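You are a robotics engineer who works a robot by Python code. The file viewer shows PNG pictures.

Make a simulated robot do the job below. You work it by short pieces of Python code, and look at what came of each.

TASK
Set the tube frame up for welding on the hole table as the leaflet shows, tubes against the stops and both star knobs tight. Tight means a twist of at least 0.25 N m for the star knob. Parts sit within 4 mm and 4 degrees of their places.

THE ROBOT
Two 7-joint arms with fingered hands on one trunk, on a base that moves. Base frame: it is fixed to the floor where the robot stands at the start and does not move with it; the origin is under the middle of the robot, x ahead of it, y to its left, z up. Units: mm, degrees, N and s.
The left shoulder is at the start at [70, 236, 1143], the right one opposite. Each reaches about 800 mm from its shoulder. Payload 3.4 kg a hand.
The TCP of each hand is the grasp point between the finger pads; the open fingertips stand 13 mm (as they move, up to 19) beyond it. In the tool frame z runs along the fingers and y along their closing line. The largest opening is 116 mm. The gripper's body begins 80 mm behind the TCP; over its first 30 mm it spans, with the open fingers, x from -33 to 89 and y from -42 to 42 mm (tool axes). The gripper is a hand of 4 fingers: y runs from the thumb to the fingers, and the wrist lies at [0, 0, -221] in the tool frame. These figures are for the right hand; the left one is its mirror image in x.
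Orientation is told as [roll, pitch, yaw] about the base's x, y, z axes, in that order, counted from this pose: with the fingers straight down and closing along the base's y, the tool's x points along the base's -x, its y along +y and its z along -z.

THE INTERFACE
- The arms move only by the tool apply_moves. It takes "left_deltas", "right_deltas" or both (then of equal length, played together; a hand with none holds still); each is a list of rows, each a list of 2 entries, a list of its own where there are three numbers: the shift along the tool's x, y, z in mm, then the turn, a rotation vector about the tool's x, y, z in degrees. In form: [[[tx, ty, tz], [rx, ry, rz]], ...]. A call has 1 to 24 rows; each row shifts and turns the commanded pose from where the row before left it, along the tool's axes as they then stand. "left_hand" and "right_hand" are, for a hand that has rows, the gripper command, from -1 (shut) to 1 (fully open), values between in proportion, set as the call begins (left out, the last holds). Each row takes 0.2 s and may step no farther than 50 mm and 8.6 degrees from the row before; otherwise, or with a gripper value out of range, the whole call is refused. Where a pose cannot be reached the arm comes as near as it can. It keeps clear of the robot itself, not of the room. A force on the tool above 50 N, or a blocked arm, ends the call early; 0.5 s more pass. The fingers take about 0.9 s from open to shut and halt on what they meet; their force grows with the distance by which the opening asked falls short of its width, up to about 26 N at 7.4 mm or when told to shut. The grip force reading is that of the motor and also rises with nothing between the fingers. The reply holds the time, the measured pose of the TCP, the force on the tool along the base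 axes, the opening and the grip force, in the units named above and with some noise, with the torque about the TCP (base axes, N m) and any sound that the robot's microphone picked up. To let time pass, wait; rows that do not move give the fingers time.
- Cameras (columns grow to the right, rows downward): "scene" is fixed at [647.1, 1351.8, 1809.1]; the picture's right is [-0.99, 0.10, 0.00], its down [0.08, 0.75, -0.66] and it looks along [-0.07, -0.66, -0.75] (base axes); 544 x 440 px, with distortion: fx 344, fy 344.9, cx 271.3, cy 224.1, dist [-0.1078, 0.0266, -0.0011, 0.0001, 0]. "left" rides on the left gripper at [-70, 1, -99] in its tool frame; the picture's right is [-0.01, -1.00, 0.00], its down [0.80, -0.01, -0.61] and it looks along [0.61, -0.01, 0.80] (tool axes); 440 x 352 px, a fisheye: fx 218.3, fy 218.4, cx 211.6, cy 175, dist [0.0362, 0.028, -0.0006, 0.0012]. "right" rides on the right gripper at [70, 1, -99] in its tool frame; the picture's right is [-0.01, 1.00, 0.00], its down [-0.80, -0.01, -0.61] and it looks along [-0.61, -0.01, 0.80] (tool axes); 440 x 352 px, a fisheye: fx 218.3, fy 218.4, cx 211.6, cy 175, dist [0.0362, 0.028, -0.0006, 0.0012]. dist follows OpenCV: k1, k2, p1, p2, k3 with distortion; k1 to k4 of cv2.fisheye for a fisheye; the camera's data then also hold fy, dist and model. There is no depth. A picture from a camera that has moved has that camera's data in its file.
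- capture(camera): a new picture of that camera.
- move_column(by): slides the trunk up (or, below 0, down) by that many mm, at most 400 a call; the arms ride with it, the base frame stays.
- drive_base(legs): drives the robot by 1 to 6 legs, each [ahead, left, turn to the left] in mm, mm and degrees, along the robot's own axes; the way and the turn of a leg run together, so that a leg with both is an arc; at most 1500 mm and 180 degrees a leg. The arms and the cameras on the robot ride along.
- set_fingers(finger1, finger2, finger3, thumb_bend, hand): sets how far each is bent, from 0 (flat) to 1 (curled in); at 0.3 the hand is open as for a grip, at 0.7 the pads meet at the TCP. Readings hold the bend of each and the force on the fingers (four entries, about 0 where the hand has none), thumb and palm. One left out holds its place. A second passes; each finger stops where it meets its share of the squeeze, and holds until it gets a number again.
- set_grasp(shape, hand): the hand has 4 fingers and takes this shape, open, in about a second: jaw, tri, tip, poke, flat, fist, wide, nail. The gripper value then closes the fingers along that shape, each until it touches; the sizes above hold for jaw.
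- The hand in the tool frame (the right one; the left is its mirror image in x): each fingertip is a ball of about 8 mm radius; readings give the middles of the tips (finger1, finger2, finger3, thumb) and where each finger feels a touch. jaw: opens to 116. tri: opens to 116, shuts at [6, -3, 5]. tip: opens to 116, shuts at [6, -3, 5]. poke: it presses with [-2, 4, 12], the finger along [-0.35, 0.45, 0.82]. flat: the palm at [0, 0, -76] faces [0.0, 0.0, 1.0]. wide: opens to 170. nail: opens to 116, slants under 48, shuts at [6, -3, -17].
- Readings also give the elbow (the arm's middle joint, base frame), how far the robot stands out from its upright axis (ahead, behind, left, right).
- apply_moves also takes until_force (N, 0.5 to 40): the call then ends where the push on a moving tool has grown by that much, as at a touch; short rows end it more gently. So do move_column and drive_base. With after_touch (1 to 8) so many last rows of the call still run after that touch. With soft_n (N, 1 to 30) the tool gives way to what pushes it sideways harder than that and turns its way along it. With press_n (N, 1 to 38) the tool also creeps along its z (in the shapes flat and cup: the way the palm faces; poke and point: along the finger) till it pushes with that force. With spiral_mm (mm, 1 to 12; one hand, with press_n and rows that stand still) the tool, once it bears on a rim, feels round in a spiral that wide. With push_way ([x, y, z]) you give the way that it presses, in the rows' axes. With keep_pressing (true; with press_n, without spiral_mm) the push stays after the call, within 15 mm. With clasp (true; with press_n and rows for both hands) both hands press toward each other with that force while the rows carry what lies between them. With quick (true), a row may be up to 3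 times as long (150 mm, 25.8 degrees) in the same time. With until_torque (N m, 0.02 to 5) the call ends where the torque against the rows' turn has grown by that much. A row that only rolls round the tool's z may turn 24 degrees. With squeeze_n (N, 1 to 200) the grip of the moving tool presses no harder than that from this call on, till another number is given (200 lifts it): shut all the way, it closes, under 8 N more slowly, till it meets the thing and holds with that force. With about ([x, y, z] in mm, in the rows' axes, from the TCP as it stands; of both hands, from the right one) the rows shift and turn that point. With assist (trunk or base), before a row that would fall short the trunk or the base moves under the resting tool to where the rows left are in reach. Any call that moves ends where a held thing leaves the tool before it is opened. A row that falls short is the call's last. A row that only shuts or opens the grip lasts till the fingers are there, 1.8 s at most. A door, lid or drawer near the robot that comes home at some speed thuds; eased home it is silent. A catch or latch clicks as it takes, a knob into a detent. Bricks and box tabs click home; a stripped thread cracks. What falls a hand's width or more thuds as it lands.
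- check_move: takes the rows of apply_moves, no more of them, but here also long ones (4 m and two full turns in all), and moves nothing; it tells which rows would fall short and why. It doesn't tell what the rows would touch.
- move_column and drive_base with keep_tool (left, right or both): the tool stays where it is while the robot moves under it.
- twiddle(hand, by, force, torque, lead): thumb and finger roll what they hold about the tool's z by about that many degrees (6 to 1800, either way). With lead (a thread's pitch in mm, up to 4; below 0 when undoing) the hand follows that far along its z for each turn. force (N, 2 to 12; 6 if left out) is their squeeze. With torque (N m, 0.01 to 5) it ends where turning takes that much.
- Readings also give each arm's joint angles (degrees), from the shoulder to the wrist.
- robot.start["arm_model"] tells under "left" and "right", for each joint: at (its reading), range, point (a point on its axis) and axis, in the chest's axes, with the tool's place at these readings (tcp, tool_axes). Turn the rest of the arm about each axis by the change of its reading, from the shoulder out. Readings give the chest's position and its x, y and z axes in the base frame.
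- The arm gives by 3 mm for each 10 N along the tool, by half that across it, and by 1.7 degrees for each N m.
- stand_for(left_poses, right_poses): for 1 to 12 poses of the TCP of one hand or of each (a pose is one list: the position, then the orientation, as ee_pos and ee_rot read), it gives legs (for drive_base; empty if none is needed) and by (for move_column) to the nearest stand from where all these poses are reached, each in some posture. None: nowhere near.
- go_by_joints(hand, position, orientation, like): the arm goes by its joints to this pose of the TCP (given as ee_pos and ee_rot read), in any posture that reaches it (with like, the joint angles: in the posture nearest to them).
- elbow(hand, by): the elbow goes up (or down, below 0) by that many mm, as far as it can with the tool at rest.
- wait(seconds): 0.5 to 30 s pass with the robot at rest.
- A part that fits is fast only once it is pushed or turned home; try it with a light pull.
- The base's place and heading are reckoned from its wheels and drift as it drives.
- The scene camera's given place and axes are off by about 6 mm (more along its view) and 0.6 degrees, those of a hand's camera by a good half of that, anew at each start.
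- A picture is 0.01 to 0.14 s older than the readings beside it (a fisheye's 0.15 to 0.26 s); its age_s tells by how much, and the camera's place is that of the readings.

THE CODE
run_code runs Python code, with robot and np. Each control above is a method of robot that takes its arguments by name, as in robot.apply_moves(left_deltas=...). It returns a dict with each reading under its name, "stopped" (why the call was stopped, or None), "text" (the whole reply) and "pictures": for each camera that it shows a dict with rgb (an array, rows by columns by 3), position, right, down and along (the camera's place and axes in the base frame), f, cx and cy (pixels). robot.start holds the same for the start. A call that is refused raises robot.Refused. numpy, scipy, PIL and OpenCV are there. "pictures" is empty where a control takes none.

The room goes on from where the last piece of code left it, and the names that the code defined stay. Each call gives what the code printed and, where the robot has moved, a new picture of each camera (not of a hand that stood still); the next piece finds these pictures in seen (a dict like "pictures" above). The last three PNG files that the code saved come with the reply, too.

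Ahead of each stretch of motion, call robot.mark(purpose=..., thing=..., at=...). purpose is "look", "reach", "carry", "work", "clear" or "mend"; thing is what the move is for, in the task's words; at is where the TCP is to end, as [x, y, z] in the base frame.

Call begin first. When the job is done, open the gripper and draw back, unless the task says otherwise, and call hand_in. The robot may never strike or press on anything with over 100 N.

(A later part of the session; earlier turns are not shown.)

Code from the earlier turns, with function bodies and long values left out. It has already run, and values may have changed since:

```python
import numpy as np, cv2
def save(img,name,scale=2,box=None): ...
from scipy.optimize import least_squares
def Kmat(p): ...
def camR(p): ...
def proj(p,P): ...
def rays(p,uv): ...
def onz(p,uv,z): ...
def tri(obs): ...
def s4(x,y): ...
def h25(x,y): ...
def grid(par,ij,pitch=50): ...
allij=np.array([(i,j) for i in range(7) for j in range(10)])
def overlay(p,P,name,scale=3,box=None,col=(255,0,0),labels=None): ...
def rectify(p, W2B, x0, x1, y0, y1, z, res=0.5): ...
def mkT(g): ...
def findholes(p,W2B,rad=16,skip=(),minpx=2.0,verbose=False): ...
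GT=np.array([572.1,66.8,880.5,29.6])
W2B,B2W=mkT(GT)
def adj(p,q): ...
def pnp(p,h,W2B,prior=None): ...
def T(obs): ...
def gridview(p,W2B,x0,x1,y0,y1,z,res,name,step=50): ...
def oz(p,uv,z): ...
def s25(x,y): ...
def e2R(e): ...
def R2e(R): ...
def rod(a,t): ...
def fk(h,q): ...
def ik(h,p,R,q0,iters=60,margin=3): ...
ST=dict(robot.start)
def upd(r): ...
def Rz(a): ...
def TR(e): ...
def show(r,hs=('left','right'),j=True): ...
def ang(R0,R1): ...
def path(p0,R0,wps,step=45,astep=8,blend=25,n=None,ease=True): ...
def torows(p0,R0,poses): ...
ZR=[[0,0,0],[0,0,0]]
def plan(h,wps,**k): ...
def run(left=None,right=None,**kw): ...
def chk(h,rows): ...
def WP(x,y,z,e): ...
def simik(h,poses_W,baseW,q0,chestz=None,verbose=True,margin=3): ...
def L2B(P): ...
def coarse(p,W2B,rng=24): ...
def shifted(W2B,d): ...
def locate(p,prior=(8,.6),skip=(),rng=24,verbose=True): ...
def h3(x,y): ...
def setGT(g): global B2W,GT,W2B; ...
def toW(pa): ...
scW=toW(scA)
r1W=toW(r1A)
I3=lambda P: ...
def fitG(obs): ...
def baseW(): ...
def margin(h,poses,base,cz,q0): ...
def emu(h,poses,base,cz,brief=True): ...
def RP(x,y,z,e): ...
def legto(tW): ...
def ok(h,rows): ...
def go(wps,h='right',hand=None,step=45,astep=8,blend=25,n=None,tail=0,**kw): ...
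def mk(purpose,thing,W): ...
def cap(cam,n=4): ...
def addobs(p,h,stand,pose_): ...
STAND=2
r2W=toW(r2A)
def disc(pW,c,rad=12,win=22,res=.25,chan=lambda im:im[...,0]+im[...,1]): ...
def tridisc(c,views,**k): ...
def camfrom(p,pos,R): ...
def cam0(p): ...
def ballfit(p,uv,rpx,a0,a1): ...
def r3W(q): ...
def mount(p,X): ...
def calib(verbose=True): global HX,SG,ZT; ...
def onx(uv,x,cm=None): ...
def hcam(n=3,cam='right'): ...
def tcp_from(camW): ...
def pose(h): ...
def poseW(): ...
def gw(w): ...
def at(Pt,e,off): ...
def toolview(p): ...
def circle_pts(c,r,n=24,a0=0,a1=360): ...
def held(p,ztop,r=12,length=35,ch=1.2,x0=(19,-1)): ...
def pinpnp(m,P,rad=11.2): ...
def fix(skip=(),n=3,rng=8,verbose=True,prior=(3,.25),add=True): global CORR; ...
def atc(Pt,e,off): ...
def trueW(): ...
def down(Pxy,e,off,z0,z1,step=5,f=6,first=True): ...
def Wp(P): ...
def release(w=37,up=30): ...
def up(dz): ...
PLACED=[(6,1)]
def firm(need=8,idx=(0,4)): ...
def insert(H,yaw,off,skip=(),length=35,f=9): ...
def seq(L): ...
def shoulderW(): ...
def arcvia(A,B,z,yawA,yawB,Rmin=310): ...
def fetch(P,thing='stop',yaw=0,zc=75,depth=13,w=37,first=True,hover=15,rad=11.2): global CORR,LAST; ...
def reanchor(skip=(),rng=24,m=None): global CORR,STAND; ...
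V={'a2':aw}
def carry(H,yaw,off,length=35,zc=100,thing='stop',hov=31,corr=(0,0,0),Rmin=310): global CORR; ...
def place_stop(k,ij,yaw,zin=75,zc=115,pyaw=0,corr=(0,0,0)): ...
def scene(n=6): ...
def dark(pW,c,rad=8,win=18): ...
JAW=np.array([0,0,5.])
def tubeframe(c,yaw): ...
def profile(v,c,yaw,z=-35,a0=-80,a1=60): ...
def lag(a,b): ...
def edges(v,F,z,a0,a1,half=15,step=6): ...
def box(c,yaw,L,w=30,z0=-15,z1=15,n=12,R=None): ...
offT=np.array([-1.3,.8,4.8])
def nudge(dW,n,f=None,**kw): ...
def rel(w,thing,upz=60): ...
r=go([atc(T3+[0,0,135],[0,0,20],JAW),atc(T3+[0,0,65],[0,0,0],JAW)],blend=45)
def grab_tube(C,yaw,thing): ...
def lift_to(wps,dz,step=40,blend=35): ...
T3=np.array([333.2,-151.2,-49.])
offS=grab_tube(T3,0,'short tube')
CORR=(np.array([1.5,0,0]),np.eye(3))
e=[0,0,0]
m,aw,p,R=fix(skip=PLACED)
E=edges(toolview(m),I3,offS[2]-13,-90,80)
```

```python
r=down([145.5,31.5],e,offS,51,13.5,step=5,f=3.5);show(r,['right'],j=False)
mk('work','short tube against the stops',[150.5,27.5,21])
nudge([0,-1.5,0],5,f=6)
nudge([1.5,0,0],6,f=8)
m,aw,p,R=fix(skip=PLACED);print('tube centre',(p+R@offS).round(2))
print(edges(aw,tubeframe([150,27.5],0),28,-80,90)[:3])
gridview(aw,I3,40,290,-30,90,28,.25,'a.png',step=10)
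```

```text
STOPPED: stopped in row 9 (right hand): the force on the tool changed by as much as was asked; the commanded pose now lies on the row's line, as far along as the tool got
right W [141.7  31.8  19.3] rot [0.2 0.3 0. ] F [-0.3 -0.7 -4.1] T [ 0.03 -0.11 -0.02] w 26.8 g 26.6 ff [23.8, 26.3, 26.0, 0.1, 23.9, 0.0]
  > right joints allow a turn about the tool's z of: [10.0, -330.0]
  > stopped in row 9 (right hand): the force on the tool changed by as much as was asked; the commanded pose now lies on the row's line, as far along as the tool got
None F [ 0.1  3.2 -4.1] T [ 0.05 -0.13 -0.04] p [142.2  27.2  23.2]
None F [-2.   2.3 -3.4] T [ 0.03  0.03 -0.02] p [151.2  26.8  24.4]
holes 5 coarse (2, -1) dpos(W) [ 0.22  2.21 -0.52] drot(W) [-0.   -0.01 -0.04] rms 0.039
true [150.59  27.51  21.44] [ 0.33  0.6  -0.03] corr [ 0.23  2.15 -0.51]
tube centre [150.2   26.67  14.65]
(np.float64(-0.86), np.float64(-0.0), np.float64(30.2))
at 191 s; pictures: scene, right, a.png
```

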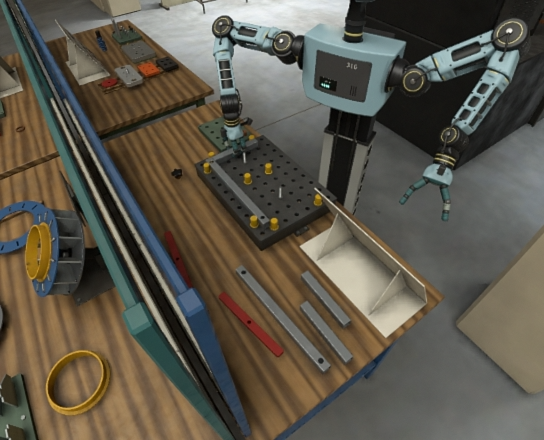

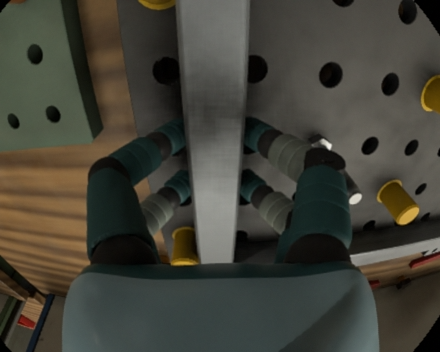

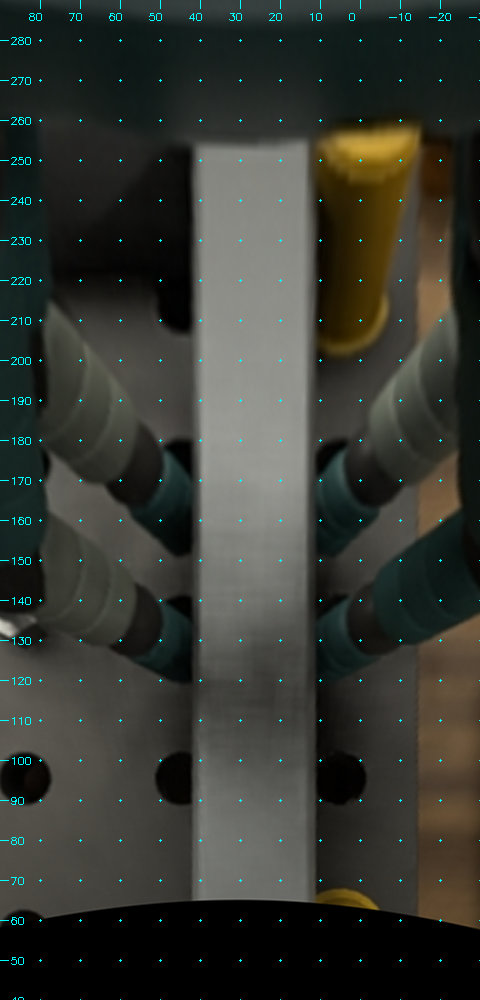

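```python
s=scene(8)
for nm,c,yw,L in[('short2',(267.5,748.5),88.7,214),('short1',(338.5,834),89.2,214),('longA',(417.9,711.8),93,424)]:
    print(nm,edges(s,tubeframe(c,yw),-35,-L/2+10,L/2-10,step=12)[:3])
L=[(288,500,106,26),(275,700,70,89),(267,748,10,89),(267,748,-44,89),(267,748,70,89),(330,560,90,130)]
L1=[(288,500,106,130),(338,834,30,89),(338,834,-44,89),(338,834,70,89),(330,560,90,130),(418,712,20,93),(418,712,-44,93),(495,675,-52,98)]
for base in[(-170,520,50),(-175,540,50),(-180,530,55)]:
    print(base,emu('right',seq(L),base,1293),'|',emu('right',seq(L1),base,1293))
L3=[(140,330,90,130),(150,228,70,180),(150,228,20,180),(150,228,90,180),(150,422,70,180),(150,422,20,180)]
print(emu('right',seq([(200,100,100,60)]+L3),(-363,290,50),1293))
overlay(s,np.array([Rz(23.6)@[x,y,0]+[-246.4,247.6,z] for x,y,z in[(-45,115,-65),(-45,-115,-65),(-45,115,100),(-145,115,-65),(-145,115,100),(150,0,218),(150,150,218),(150,-150,218),(150,0,500),(69,236,408),(69,-236,408)]]),'a.png',5,(250,10,420,200))
```

```text
short2 (np.float64(-0.8), np.float64(-0.16), np.float64(28.9))
short1 (np.float64(-0.21), np.float64(-0.34), np.float64(28.3))
longA (np.float64(-0.88), np.float64(-0.06), np.float64(28.5))
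(-170, 520, 50) every row is in reach | every row is in reach
(-175, 540, 50) every row is in reach | every row is in reach
(-180, 530, 55) every row is in reach | every row is in reach
every row is in reach
at 191 s; pictures: scene, a.png
```

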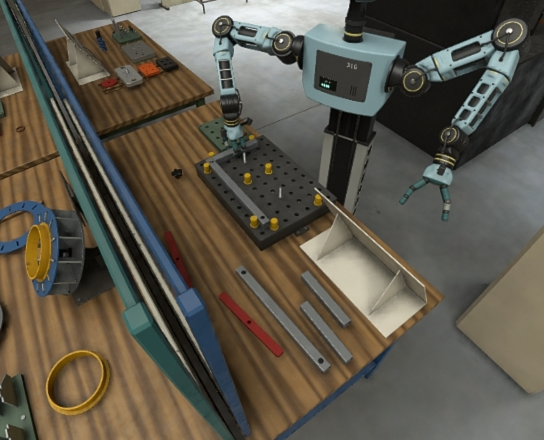

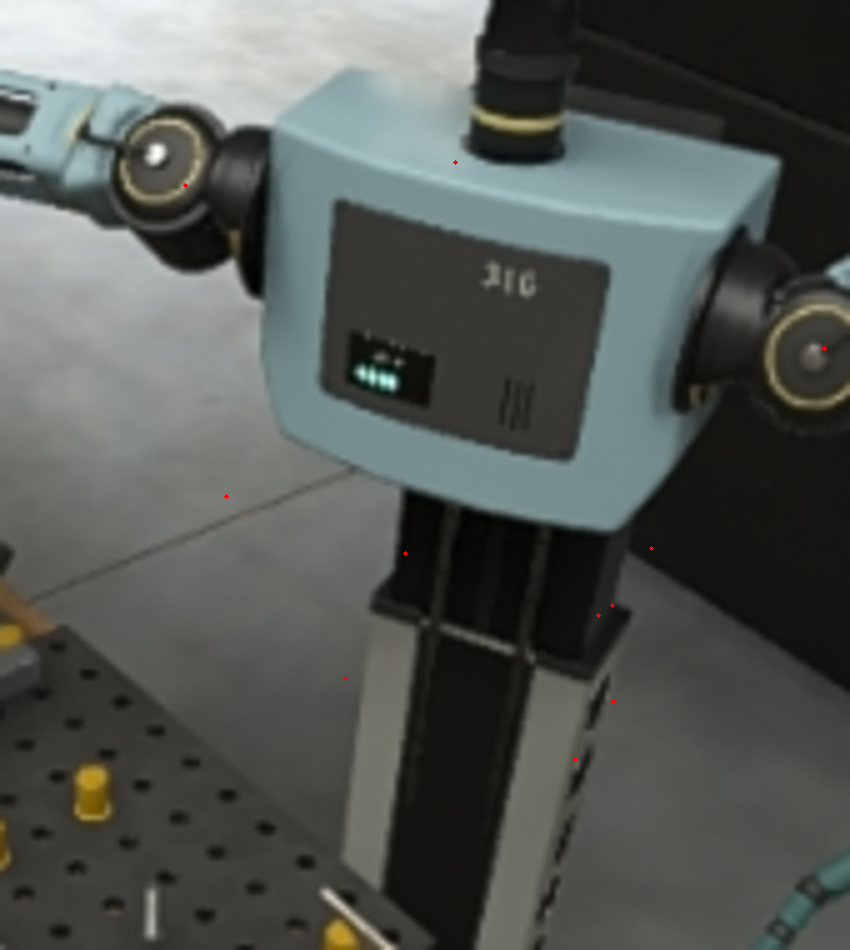

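```python
rel(44,'short tube',85)
r=go([up(90)]);
m,aw,p,R=fix(skip=PLACED);V['overS3']=aw;print('right short tube',edges(aw,tubeframe([150,27.5],0),28,-80,100)[:3])
mk('reach','short tube',[267,748,-44])
leg=legto((-174,525,50));print(leg)
r=upd(robot.drive_base(legs=[leg]));show(r);print(baseW())
```

```text
holes 20 coarse (0, 0) dpos(W) [ 0.71  2.15 -1.27] drot(W) [-0.07  0.   -0.02] rms 0.189
true [152.41  26.65 110.36] [ 0.21  0.37 -0.04] corr [ 0.71  1.98 -1.28]
right short tube (np.float64(-0.22), np.float64(-0.37), np.float64(27.6))
[np.float64(226.0), np.float64(180.3), np.float64(26.4)]
left W [-262.9 1068.8  172.4] rot [  0.1 -44.3  50.5] F [-0.2  0.1 -0.7] T [ 0.01 -0.02  0.  ] w 115.7 g 0.0 ff [0.0, 0.0, 0.0, 0.1, 0.1, 0.0]
   q [20.2, 133.5, -63.0, 143.9, -14.1, -15.2, -148.3] elbow [-511.  832.  572.]
right W [278.5 507.3 111.8] rot [ 0.1  0.5 26.7] F [ 0.  -0.6  0.7] T [-0.03 -0.03  0.  ] w 43.4 g 0.0 ff [0.1, 0.0, 0.0, 0.0, 0.0, 0.0]
   q [49.6, 108.6, -72.1, 140.1, -98.1, 67.4, 149.1] elbow [231. 231. 453.]
[-178.8534697   526.71262053   50.57120885]
at 196 s; pictures: scene, right, left
```

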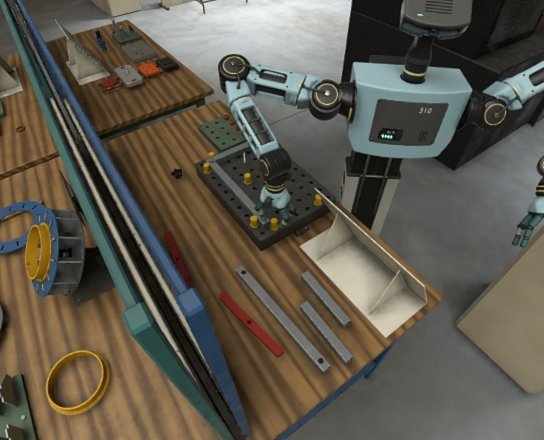

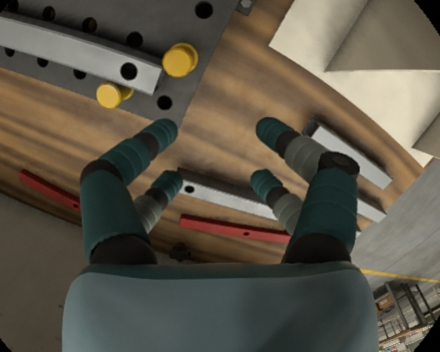

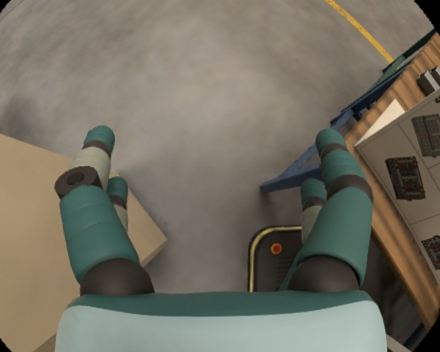

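```python
m=hcam(5);mw=toW(m)
KN=np.array([[300,400,35],[250,450,35],[427.6,526.9,-35],[272.5,410,30],[265,642,-35],[270,856,-35],[197.5,536.4,-62]])
overlay(mw,np.vstack([np.c_[allij*50.,np.zeros(70)],KN]),'a.png',3,labels=[f'{i}{j}' for i,j in allij]+list('abcdefg'))
```

```text
at 196 s; pictures: a.png
```

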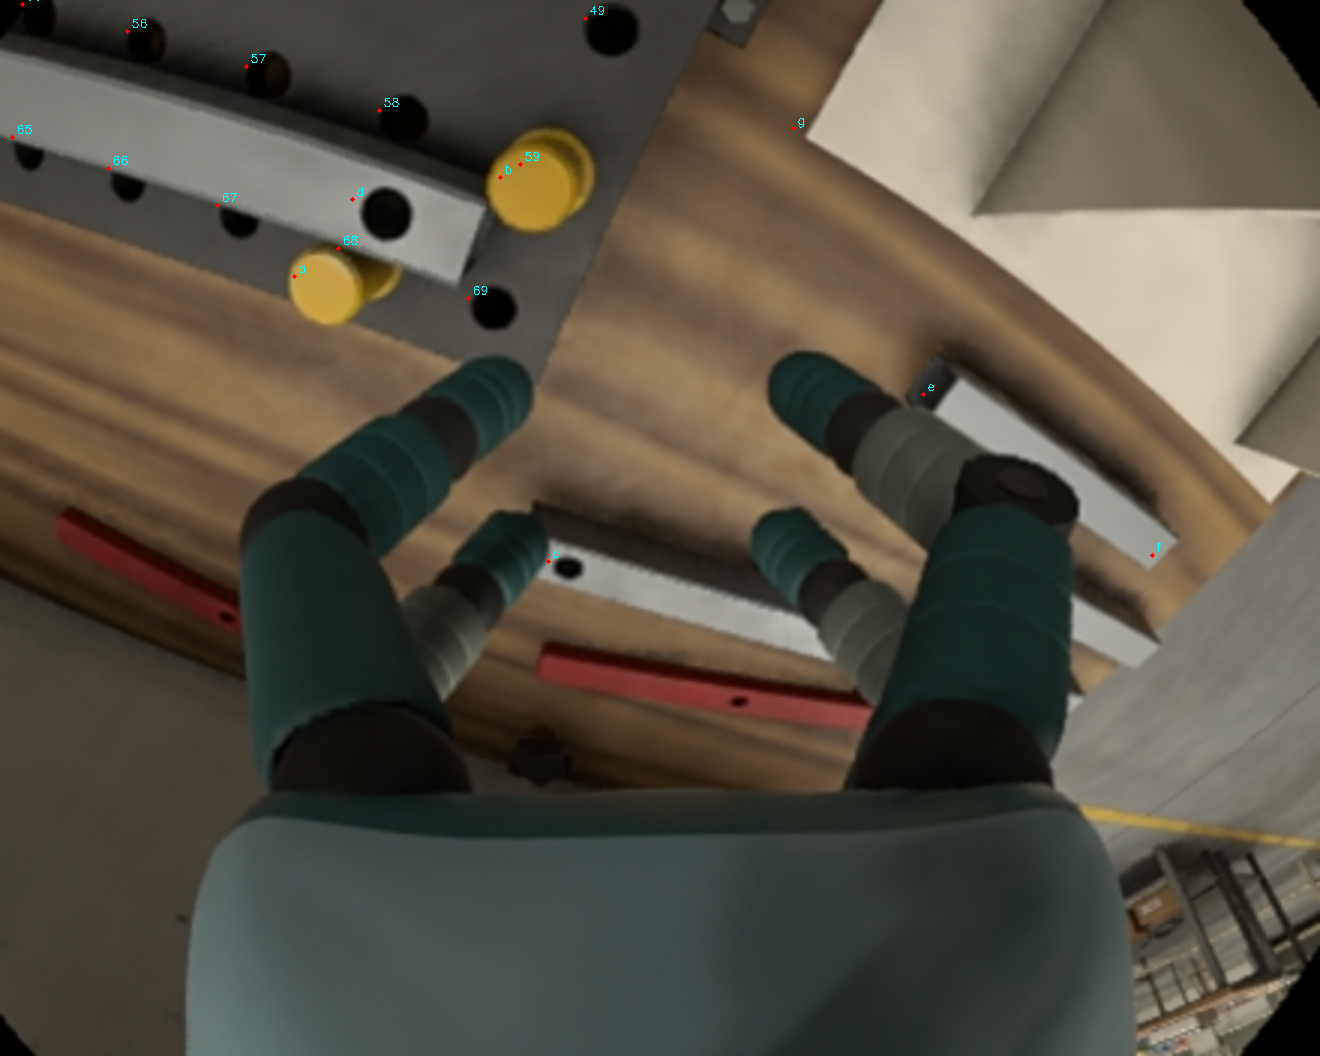

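```python
def anchor_pts(m,P,uv,sig=.5):
    global STAND,CORR
    P=np.array(P,float);uv=np.array(uv,float)
    def res(q):
        g=[q[0],q[1],ZT,q[2]];return np.r_[(proj(adj(m,q[3:9]),mkT(g)[0](P))-uv).ravel()/sig,q[3:6]/[.3,.3,1.5],q[6:9]/.15]
    f=least_squares(res,np.r_[GT[0],GT[1],GT[3],np.zeros(6)],loss='soft_l1');q=f.x
    print('shift',(q[:3]-GT[[0,1,3]]).round(2),q[3:].round(2),'res',(f.fun[:uv.size]*sig).round(1))
    setGT([q[0],q[1],ZT,q[2]]);STAND+=1;CORR=(np.zeros(3),np.eye(3));print('base',baseW().round(1))
    return toW(adj(m,q[3:9]))
aw=anchor_pts(m,[[200,450,0],[300,450,0],[250,400,0],[250,350,0],[250,300,0],[427.6,526.9,-35],[197.5,536.4,-62]],[h3(611,30),h3(493,308),h3(404,118),h3(268,75),h3(145,41),h3(568,567),h3(806,137)])
V['B0']=aw
print('rear tube hole',dark(aw,(272.5,411,30)).round(1),'stops',disc(aw,np.array([300,400,35.]),rad=11.2).round(1),disc(aw,np.array([250,450,35.]),rad=11.2).round(1))
print('strap1 hole',tri([(aw,h3(739,701)),(scW,s4(436,928)),(r2W,h3(1160,640))]))
print('strap2 hole',tri([(aw,h3(228,617)),(scW,s4(151,676)),(V['a2'],h25(195,532))]))
print('knob2',tri([(aw,h3(541,764)),(r1W,h3(1132,836))]),np.round(onz(aw,[h3(541,764)],-35),1))
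gridview(aw,I3,220,690,480,960,-35,.45,'a.png',step=50)
```

```text
shift [-0.15  7.96  0.53] [ 0.   -0.    0.    0.04  0.08  0.  ] res [-0.1 -0.2 -0.2 -0.1 -0.3  0.6  0.   0.1  0.3 -0.2 -0.  -0.1  1.8 -0. ]
base [-178.   521.5   50. ]
rear tube hole [272.9 412.4  30. ] stops [300.1 400.5  35. ] [250.  449.8  35. ]
strap1 hole (array([503.9972398 , 677.42440279, -50.54172669]), [array([-0.3,  0. ]), array([0.2, 0.1]), array([0. , 0.1])])
strap2 hole (array([582.18844801, 339.01268461, -50.92060629]), [array([-0. , -0.4]), array([-0.2,  0. ]), array([0.1, 0.3])])
knob2 (array([624.68272607, 580.78789176, -44.30186303]), [array([ 0.1, -0.2]), array([-0. ,  0.1])]) [[611.  576.7 -35. ]]
at 196 s; pictures: a.png
```

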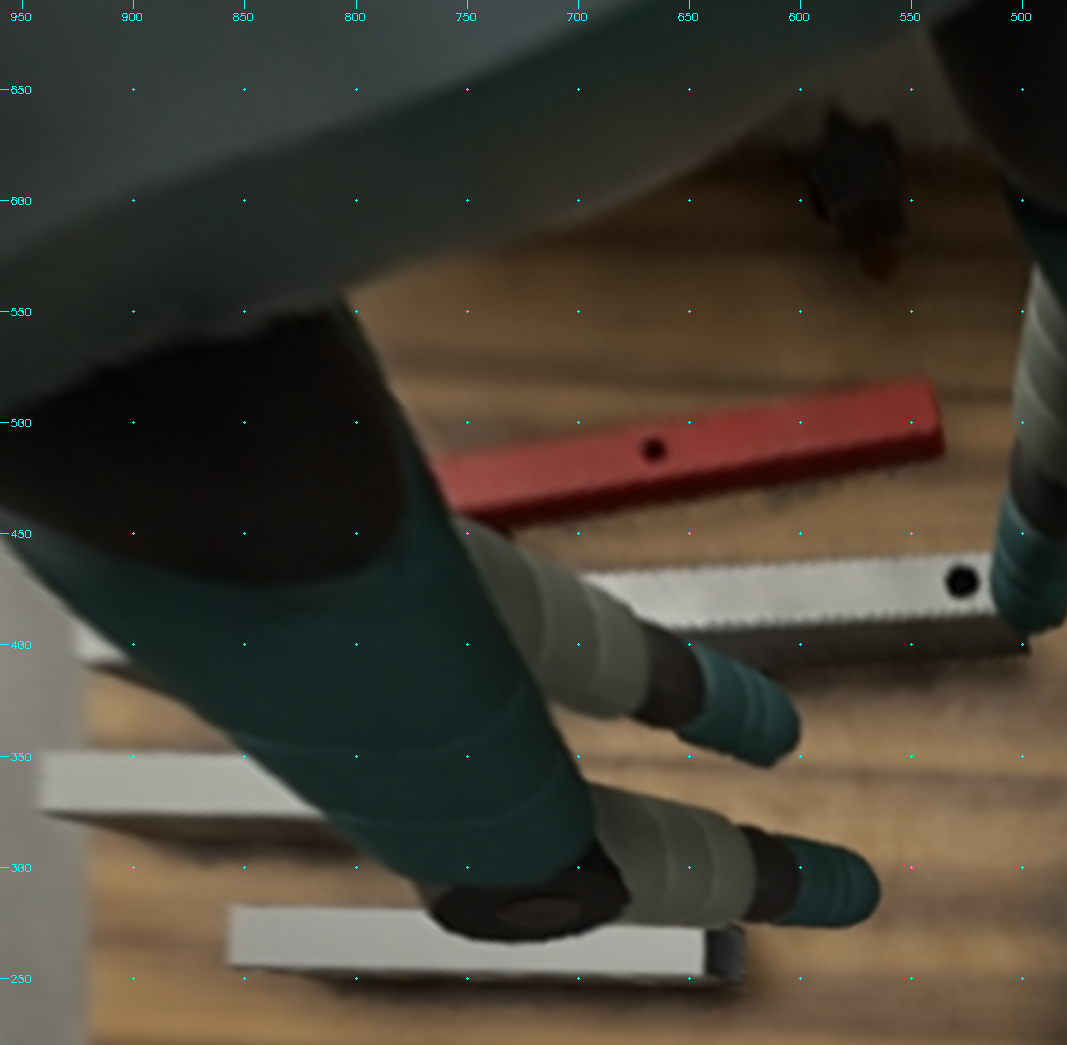

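```python
print('rear tube right hole',dark(V['overS3'],(272.5,42,30)).round(1),'scene',dark(s,(272.5,42,30)).round(1),dark(s,(272.5,412,30)).round(1))
T2=np.array([268.2,749.5,-49.]);Y2=88.6
r=go([atc([285,690,100],[0,0,75],JAW),atc(T2+[0,0,70],[0,0,Y2],JAW)],hand=gw(48),blend=40);show(r,['right'])
m=hcam(4);mw=toW(m);V['hov2']=mw
print(edges(mw,tubeframe(T2,Y2),-36,-80,95)[:3])
gridview(mw,I3,200,460,630,960,-35,.3,'a.png',step=10)
```

```text
rear tube right hole [272.7  41.5  30. ] scene [273.   43.4  30. ] [272.7 412.2  30. ]
right W [268.5 749.   26.2] rot [-0.1  0.  88.2] F [0.2 0.5 0.2] T [ 0.01 -0.01 -0.01] w 47.0 g 0.1 ff [0.0, 0.0, 0.0, 0.0, 0.1, 0.0]
   q [54.9, 45.8, -73.9, 98.6, -115.2, 83.6, 102.6] elbow [298. 448. 293.]
  > right joints allow a turn about the tool's z of: [70.0, -280.0]
(np.float64(0.25), np.float64(-0.41), np.float64(28.2))
at 199 s; pictures: scene, right, a.png
```

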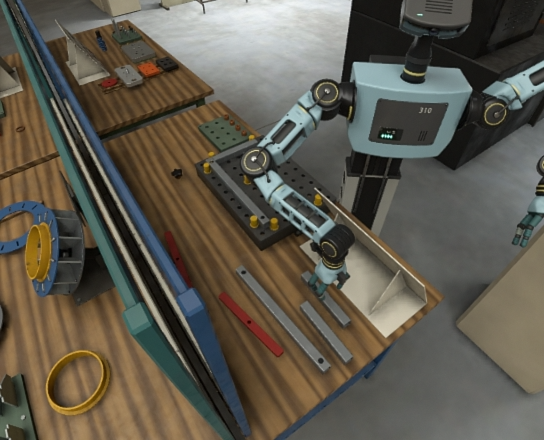

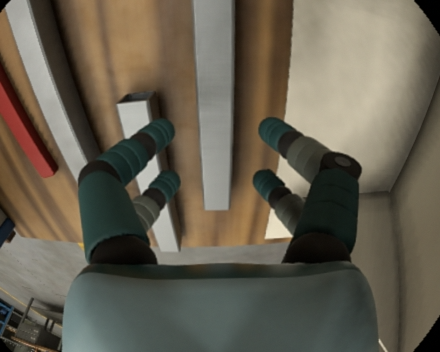

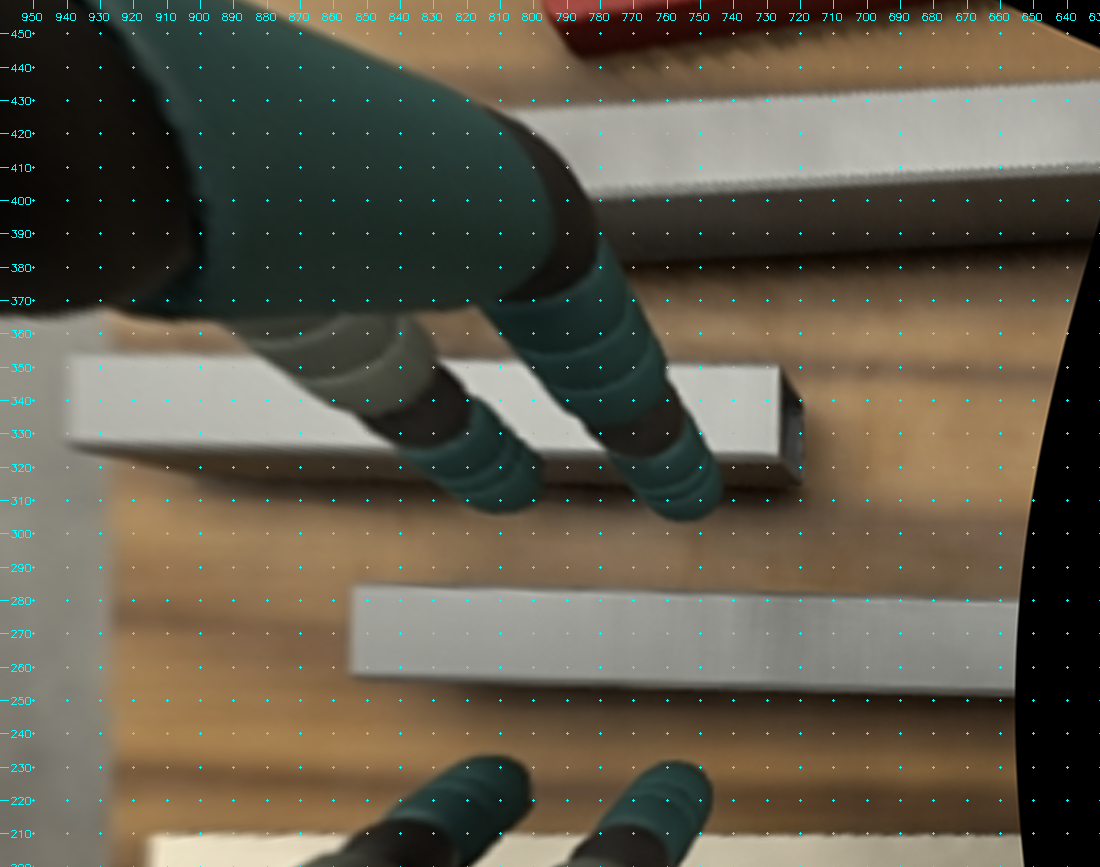

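```python
T2=np.array([268.,748.5,-49.]);Y2=88.4
offS=grab_tube(T2,Y2,'short tube')
mk('carry','short tube',[150,227.5,20])
print(emu('right',seq([(330,500,90,150),(338,470,90,180)]),tuple(baseW()),1293))
lift_to([WP(300,640,85,[0,0,100]),WP(345,470,95,[0,0,150])],110)
```

```text
grip [25.1, 23.9, 22.5, 0.0, 26.9, 0.0] 24.4 centre in tool [ 1.2 -1.1  5.5]
every row is in reach
right W [343.6 466.6  94. ] rot [0.000e+00 1.000e-01 1.497e+02] F [-0.3  0.2 -4.9] T [ 0.02 -0.    0.01] w 24.6 g 26.2 ff [24.8, 23.4, 22.5, 0.0, 25.5, 0.1]
   q [49.3, 108.8, -75.1, 126.8, -94.8, 63.4, 11.4] elbow [230. 221. 451.]
  > right joints allow a turn about the tool's z of: [160.0, -180.0]
at 206 s; pictures: scene, right
```

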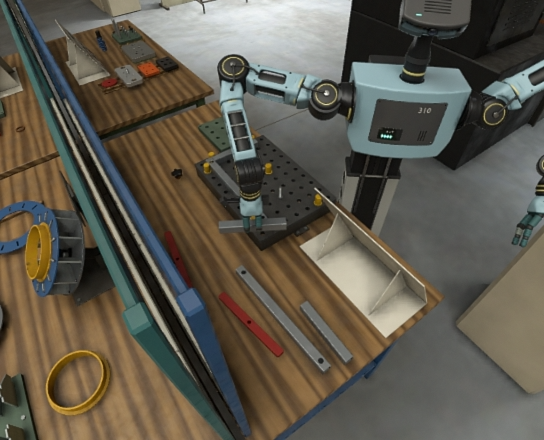

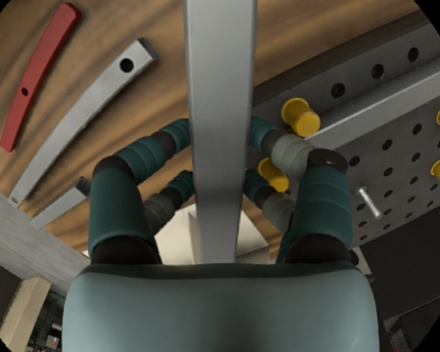

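```python
r=upd(robot.drive_base(legs=[[-295,0,0]]));show(r,['right'])
m,aw=reanchor(skip=PLACED)
E=edges(toolview(m),I3,offS[2]-13,-90,80);print(E[:3])
overlay(toW(m),np.c_[allij*50.,np.zeros(70)],'a.png',2.5)
```

```text
right W [151.2 233.6  94.5] rot [ -0.2   0.  149.6] F [ 0.2 -0.6 -4.6] T [-0.01  0.01  0.01] w 24.4 g 26.0 ff [25.0, 24.3, 23.9, 0.0, 25.3, 0.1]
   q [49.3, 108.9, -75.1, 126.9, -94.6, 63.2, 11.2] elbow [ 37. -11. 452.]
holes 17 coarse (-3, -8) dpos(W) [ 4.6   9.81 -2.09] drot(W) [-0.1   0.27 -0.08] rms 0.23
shift [ 2.31 -9.96  0.11  1.57]
base [-363.3  299.4   49.8]
(np.float64(0.41), np.float64(0.39), np.float64(28.7))
at 208 s; pictures: scene, right, left, a.png
```

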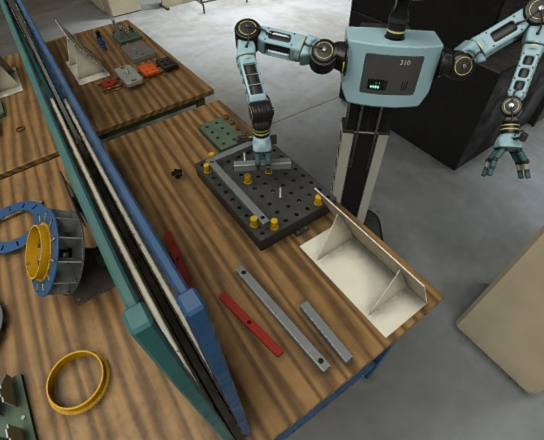

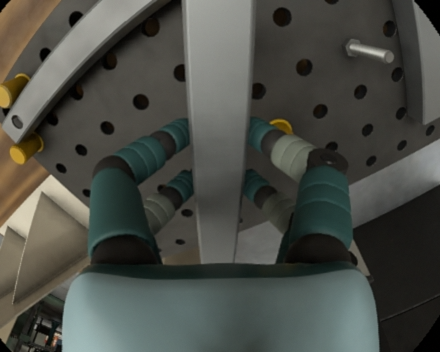

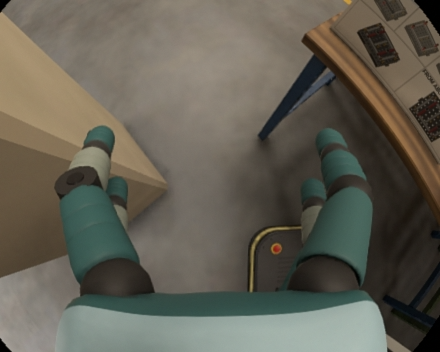

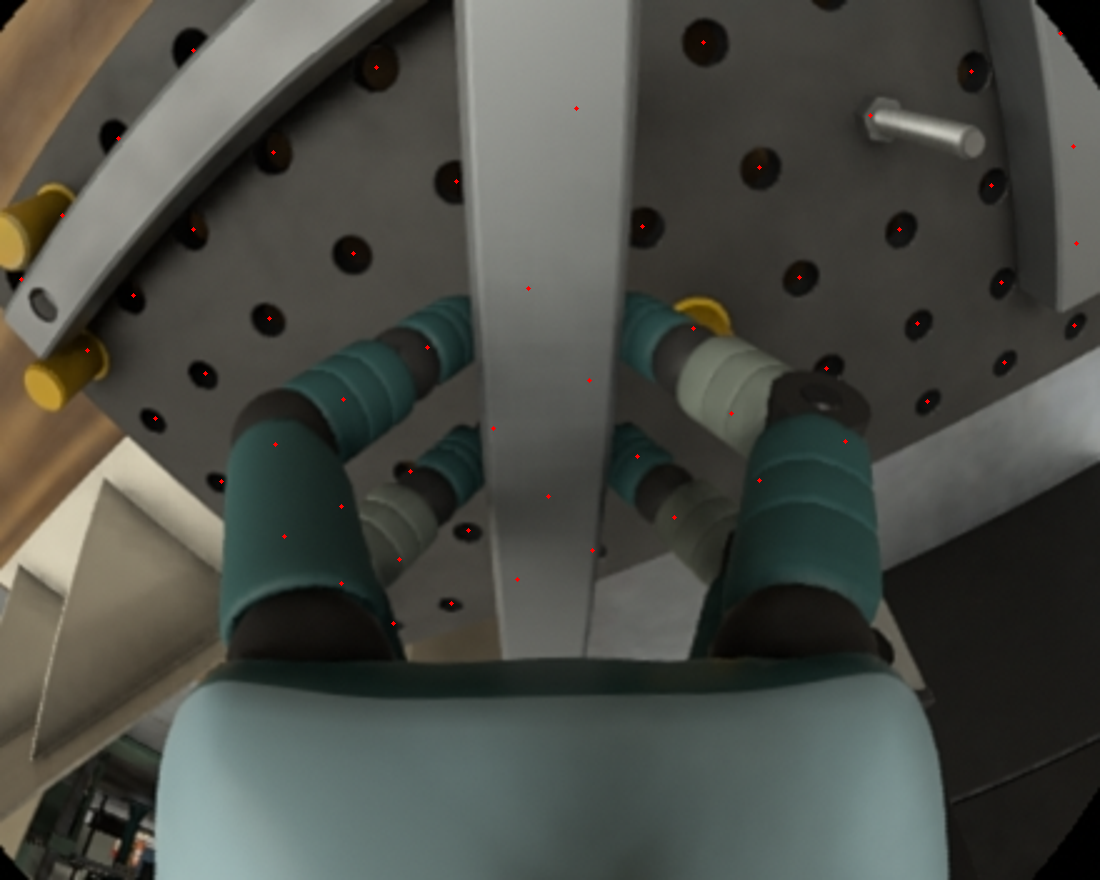

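```python
dy=-.39;offS=np.array([1.2,.2,5.5]);e=[0,0,180-dy]
r=go([atc([146.5,233,75],e,offS),atc([146.5,233,55],e,offS)],blend=15);show(r,['right'])
m,aw,p,R=fix(skip=PLACED);c=p+R@offS;print('tube centre',c.round(2),edges(aw,tubeframe(c,180),c[2]+13,-80,90)[:3])
s=scene(6);overlay(s,box(c,180,214),'a.png',9,(200,130,310,230))
```

```text
right W [145.8 235.6  59.5] rot [ 1.000e-01 -2.000e-01 -1.798e+02] F [-0.   0.1 -4. ] T [-0.    0.05 -0.01] w 24.4 g 26.2 ff [25.0, 24.3, 24.0, 0.0, 25.3, 0.0]
   q [44.6, 107.6, -78.2, 126.4, -99.0, 57.0, -17.5] elbow [ 47.   4. 449.]
  > right joints allow a turn about the tool's z of: [190.0, -150.0]
holes 14 coarse (3, 3) dpos(W) [-2.4  -3.12 -0.14] drot(W) [0.01 0.07 0.2 ] rms 0.12
true [143.27 232.21  59.42] [ 7.0000e-02 -2.9000e-01 -1.7963e+02] corr [-2.53 -3.34 -0.05]
tube centre [144.44 232.01  53.91] (np.float64(0.91), np.float64(0.04), np.float64(29.9))
at 211 s; pictures: scene, right, a.png
```

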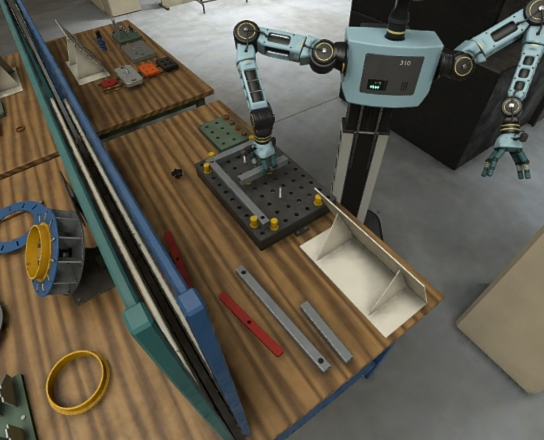

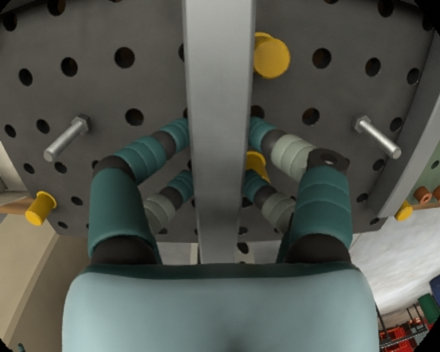

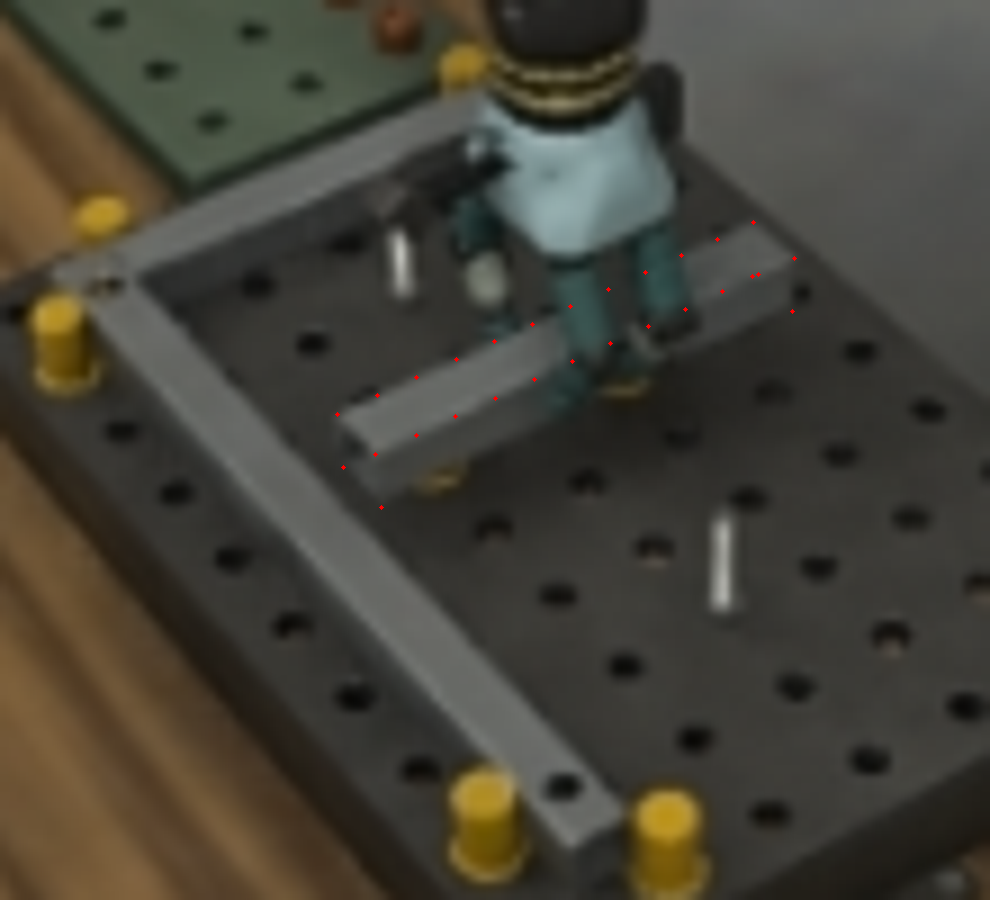

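```python
offS=np.array([1.2,1.0,5.5])
def setdown(xy,e,off,z0):
    r=down(xy,e,off,z0,13.,step=5,f=3.5);print(r['stopped'],(Rz(-GT[3])@ST['right_force']).round(1),trueW()[0].round(1))
setdown([147,231.5],e,offS,50)
mk('work','short tube against the stops',[149.5,228,20])
nudge([0,-1.5,0],6,f=6)
nudge([1.5,0,0],6,f=6)
m,aw,p,R=fix(skip=PLACED);c=p+R@offS;print('tube centre',c.round(2),edges(aw,tubeframe([150,227.5],180),28,-80,90)[:3])
```

```text
None [ 0.5 -0.3 -1.7] [143.9 233.4  20.5]
stopped in row 6 (right hand): the force on the tool changed by as much as was asked; the commanded pose now lies on the row's line, as far along as the tool got F [-0.8  3.5 -5.2] T [0.08 0.07 0.01] p [145.5 226.5  20.5]
stopped in row 6 (right hand): the force on the tool changed by as much as was asked; the commanded pose now lies on the row's line, as far along as the tool got F [-1.7  1.6 -2.4] T [ 0.01  0.09 -0.02] p [149.5 226.1  20.6]
holes 12 coarse (1, 3) dpos(W) [-1.83 -2.19 -1.17] drot(W) [ 0.12 -0.    0.12] rms 0.463
true [150.2  227.37  19.46] [-1.2000e-01  2.2000e-01 -1.7967e+02] corr [-1.83 -2.11 -1.17]
tube centre [151.43 226.39  13.96] (np.float64(0.26), np.float64(0.32), np.float64(28.5))
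at 217 s; pictures: scene, right
```

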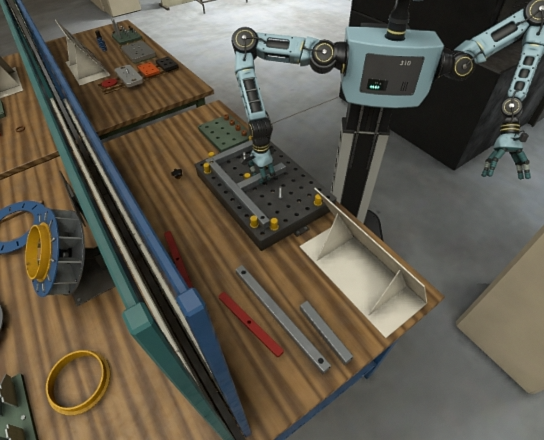

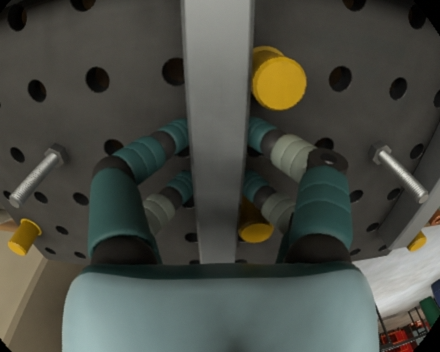

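```python
rel(46,'short tube',60)
mk('mend','long tube',[272.5,335,21]);CORR=(np.array([-1.5,-2,-.5]),np.eye(3))
r=go([up(62),atc([262,320,75],[0,0,100],JAW),atc([272.5,335,52],[0,0,90],JAW)],blend=25);show(r,['right'])
m,aw,p,R=fix(skip=PLACED);print('hole',dark(aw,(272.5,412,30)).round(1),edges(aw,tubeframe([272.5,335],90),28,-80,60)[:3])
```

```text
right W [274.6 336.5  57.3] rot [-0.1  0.2 90.1] F [ 1.  -0.1 -1.2] T [-0.01 -0.01 -0.06] w 46.2 g 0.0 ff [0.0, 0.1, 0.1, 0.1, 0.0, 0.0]
   q [48.2, 76.7, -63.2, 89.4, -99.0, 75.8, 61.4] elbow [110.  91. 358.]
  > right joints allow a turn about the tool's z of: [110.0, -230.0]
holes 12 coarse (3, 3) dpos(W) [-1.72 -1.89  0.51] drot(W) [-0.01  0.2   0.18] rms 0.073
true [272.29 334.54  57.77] [8.000e-02 1.900e-01 9.026e+01] corr [-2.31 -1.92  0.5 ]
hole [272.9 412.2  30. ] (np.float64(-0.07), np.float64(-0.16), np.float64(29.0))
at 222 s; pictures: scene, right
```

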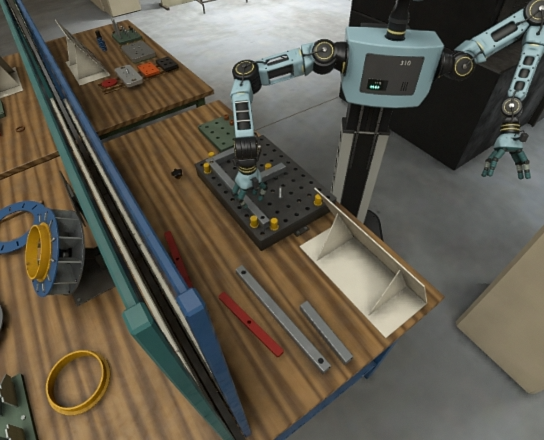

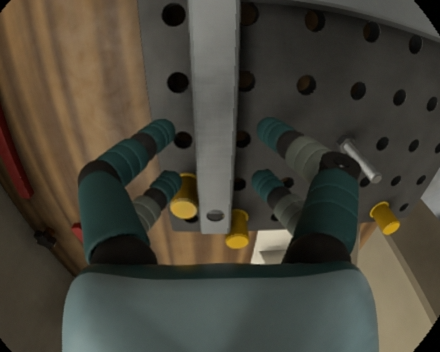

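```python
e=[0,0,90.3]
r=go([atc([273.2,335,18],e,JAW)],step=18)
r=run(right=[ZR]*4,right_hand=-1);firm(idx=(0,1,2,4));show(r,['right'],j=False)
nudge([.15,-1.,0],3)
m,aw,p,R=fix(skip=PLACED,add=False);print('hole',dark(aw,(272.5,410,30)).round(1),edges(aw,tubeframe([272.5,335],90),28,-80,60)[:3])
s=scene(8);print('scene',dark(s,(272.5,41,30)).round(1),dark(s,(272.5,411,30)).round(1))
```

```text
right W [276.4 338.5  20.9] rot [ 0.2 -0.  90. ] F [ 0.2  1.6 -0.3] T [ 0.05  0.08 -0.02] w 26.1 g 26.5 ff [24.5, 22.6, 22.2, 0.0, 25.5, 0.1]
  > right joints allow a turn about the tool's z of: [110.0, -230.0]
None F [0.7 1.5 0.2] T [ 0.07  0.03 -0.01] p [272.6 336.8  23.2]
holes 7 coarse (-1, 6) dpos(W) [-1.04 -3.21 -1.66] drot(W) [0.05 0.02 0.13] rms 0.232
true [273.65 335.56  21.06] [ 0.19 -0.18 90.31] corr [-1.24 -3.12 -1.6 ]
hole [272.5 411.8  30. ] (np.float64(0.23), np.float64(-0.15), np.float64(29.0))
scene [273.4  41.1  30. ] [272.7 410.4  30. ]
at 226 s; pictures: scene, right
```

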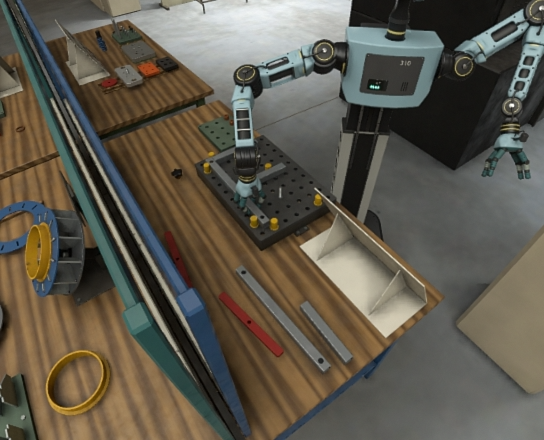

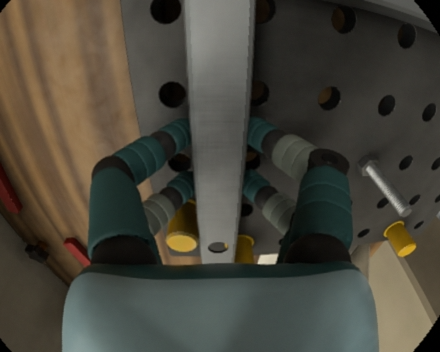

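```python
rel(48,'long tube',70)
r=go([up(65)])
m,aw,p,R=fix(skip=PLACED);print('hole',dark(aw,(272.5,410,30)).round(1),edges(aw,tubeframe([272.5,335],90),28,-80,60)[:3])
T1=np.array([338.5,833.5,-49.]);Y1=89.0
mk('reach','short tube',T1+[0,0,5])
r=upd(robot.drive_base(legs=[[292,0,0]]));show(r,['right']);print(baseW())
m=hcam(5);mw=toW(m)
KN=np.array([[427.6,526.9,-35],[408.1,896.7,-35],[504,677.4,-50.5],[197.5,536.4,-62],[351,726.5,-35],[324,726.7,-35],[197,954.8,-62]])
overlay(mw,np.vstack([np.c_[allij*50.,np.zeros(70)],KN]),'a.png',3,labels=[f'{i}{j}' for i,j in allij]+list('abcdefg'))
```

```text
holes 17 coarse (1, 3) dpos(W) [-2.24 -2.12 -0.53] drot(W) [-0.12  0.01  0.1 ] rms 0.072
true [275.57 332.97  84.51] [ 7.000e-02 -4.000e-02  9.027e+01] corr [-2.38 -2.35 -0.68]
hole [272.8 410.3  30. ] (np.float64(0.13), np.float64(-0.05), np.float64(29.0))
right W [467.8 561.4  84.4] rot [ 0.1 -0.1 90.1] F [0.2 0.6 0.7] T [-0.03  0.01  0.  ] w 47.9 g 0.0 ff [0.0, 0.1, 0.0, 0.1, 0.1, 0.0]
   q [49.4, 79.1, -60.9, 91.5, -97.4, 79.0, 61.0] elbow [295. 311. 368.]
[-172.58544673  525.75762001   50.03083907]
at 230 s; pictures: scene, right, left, a.png
```

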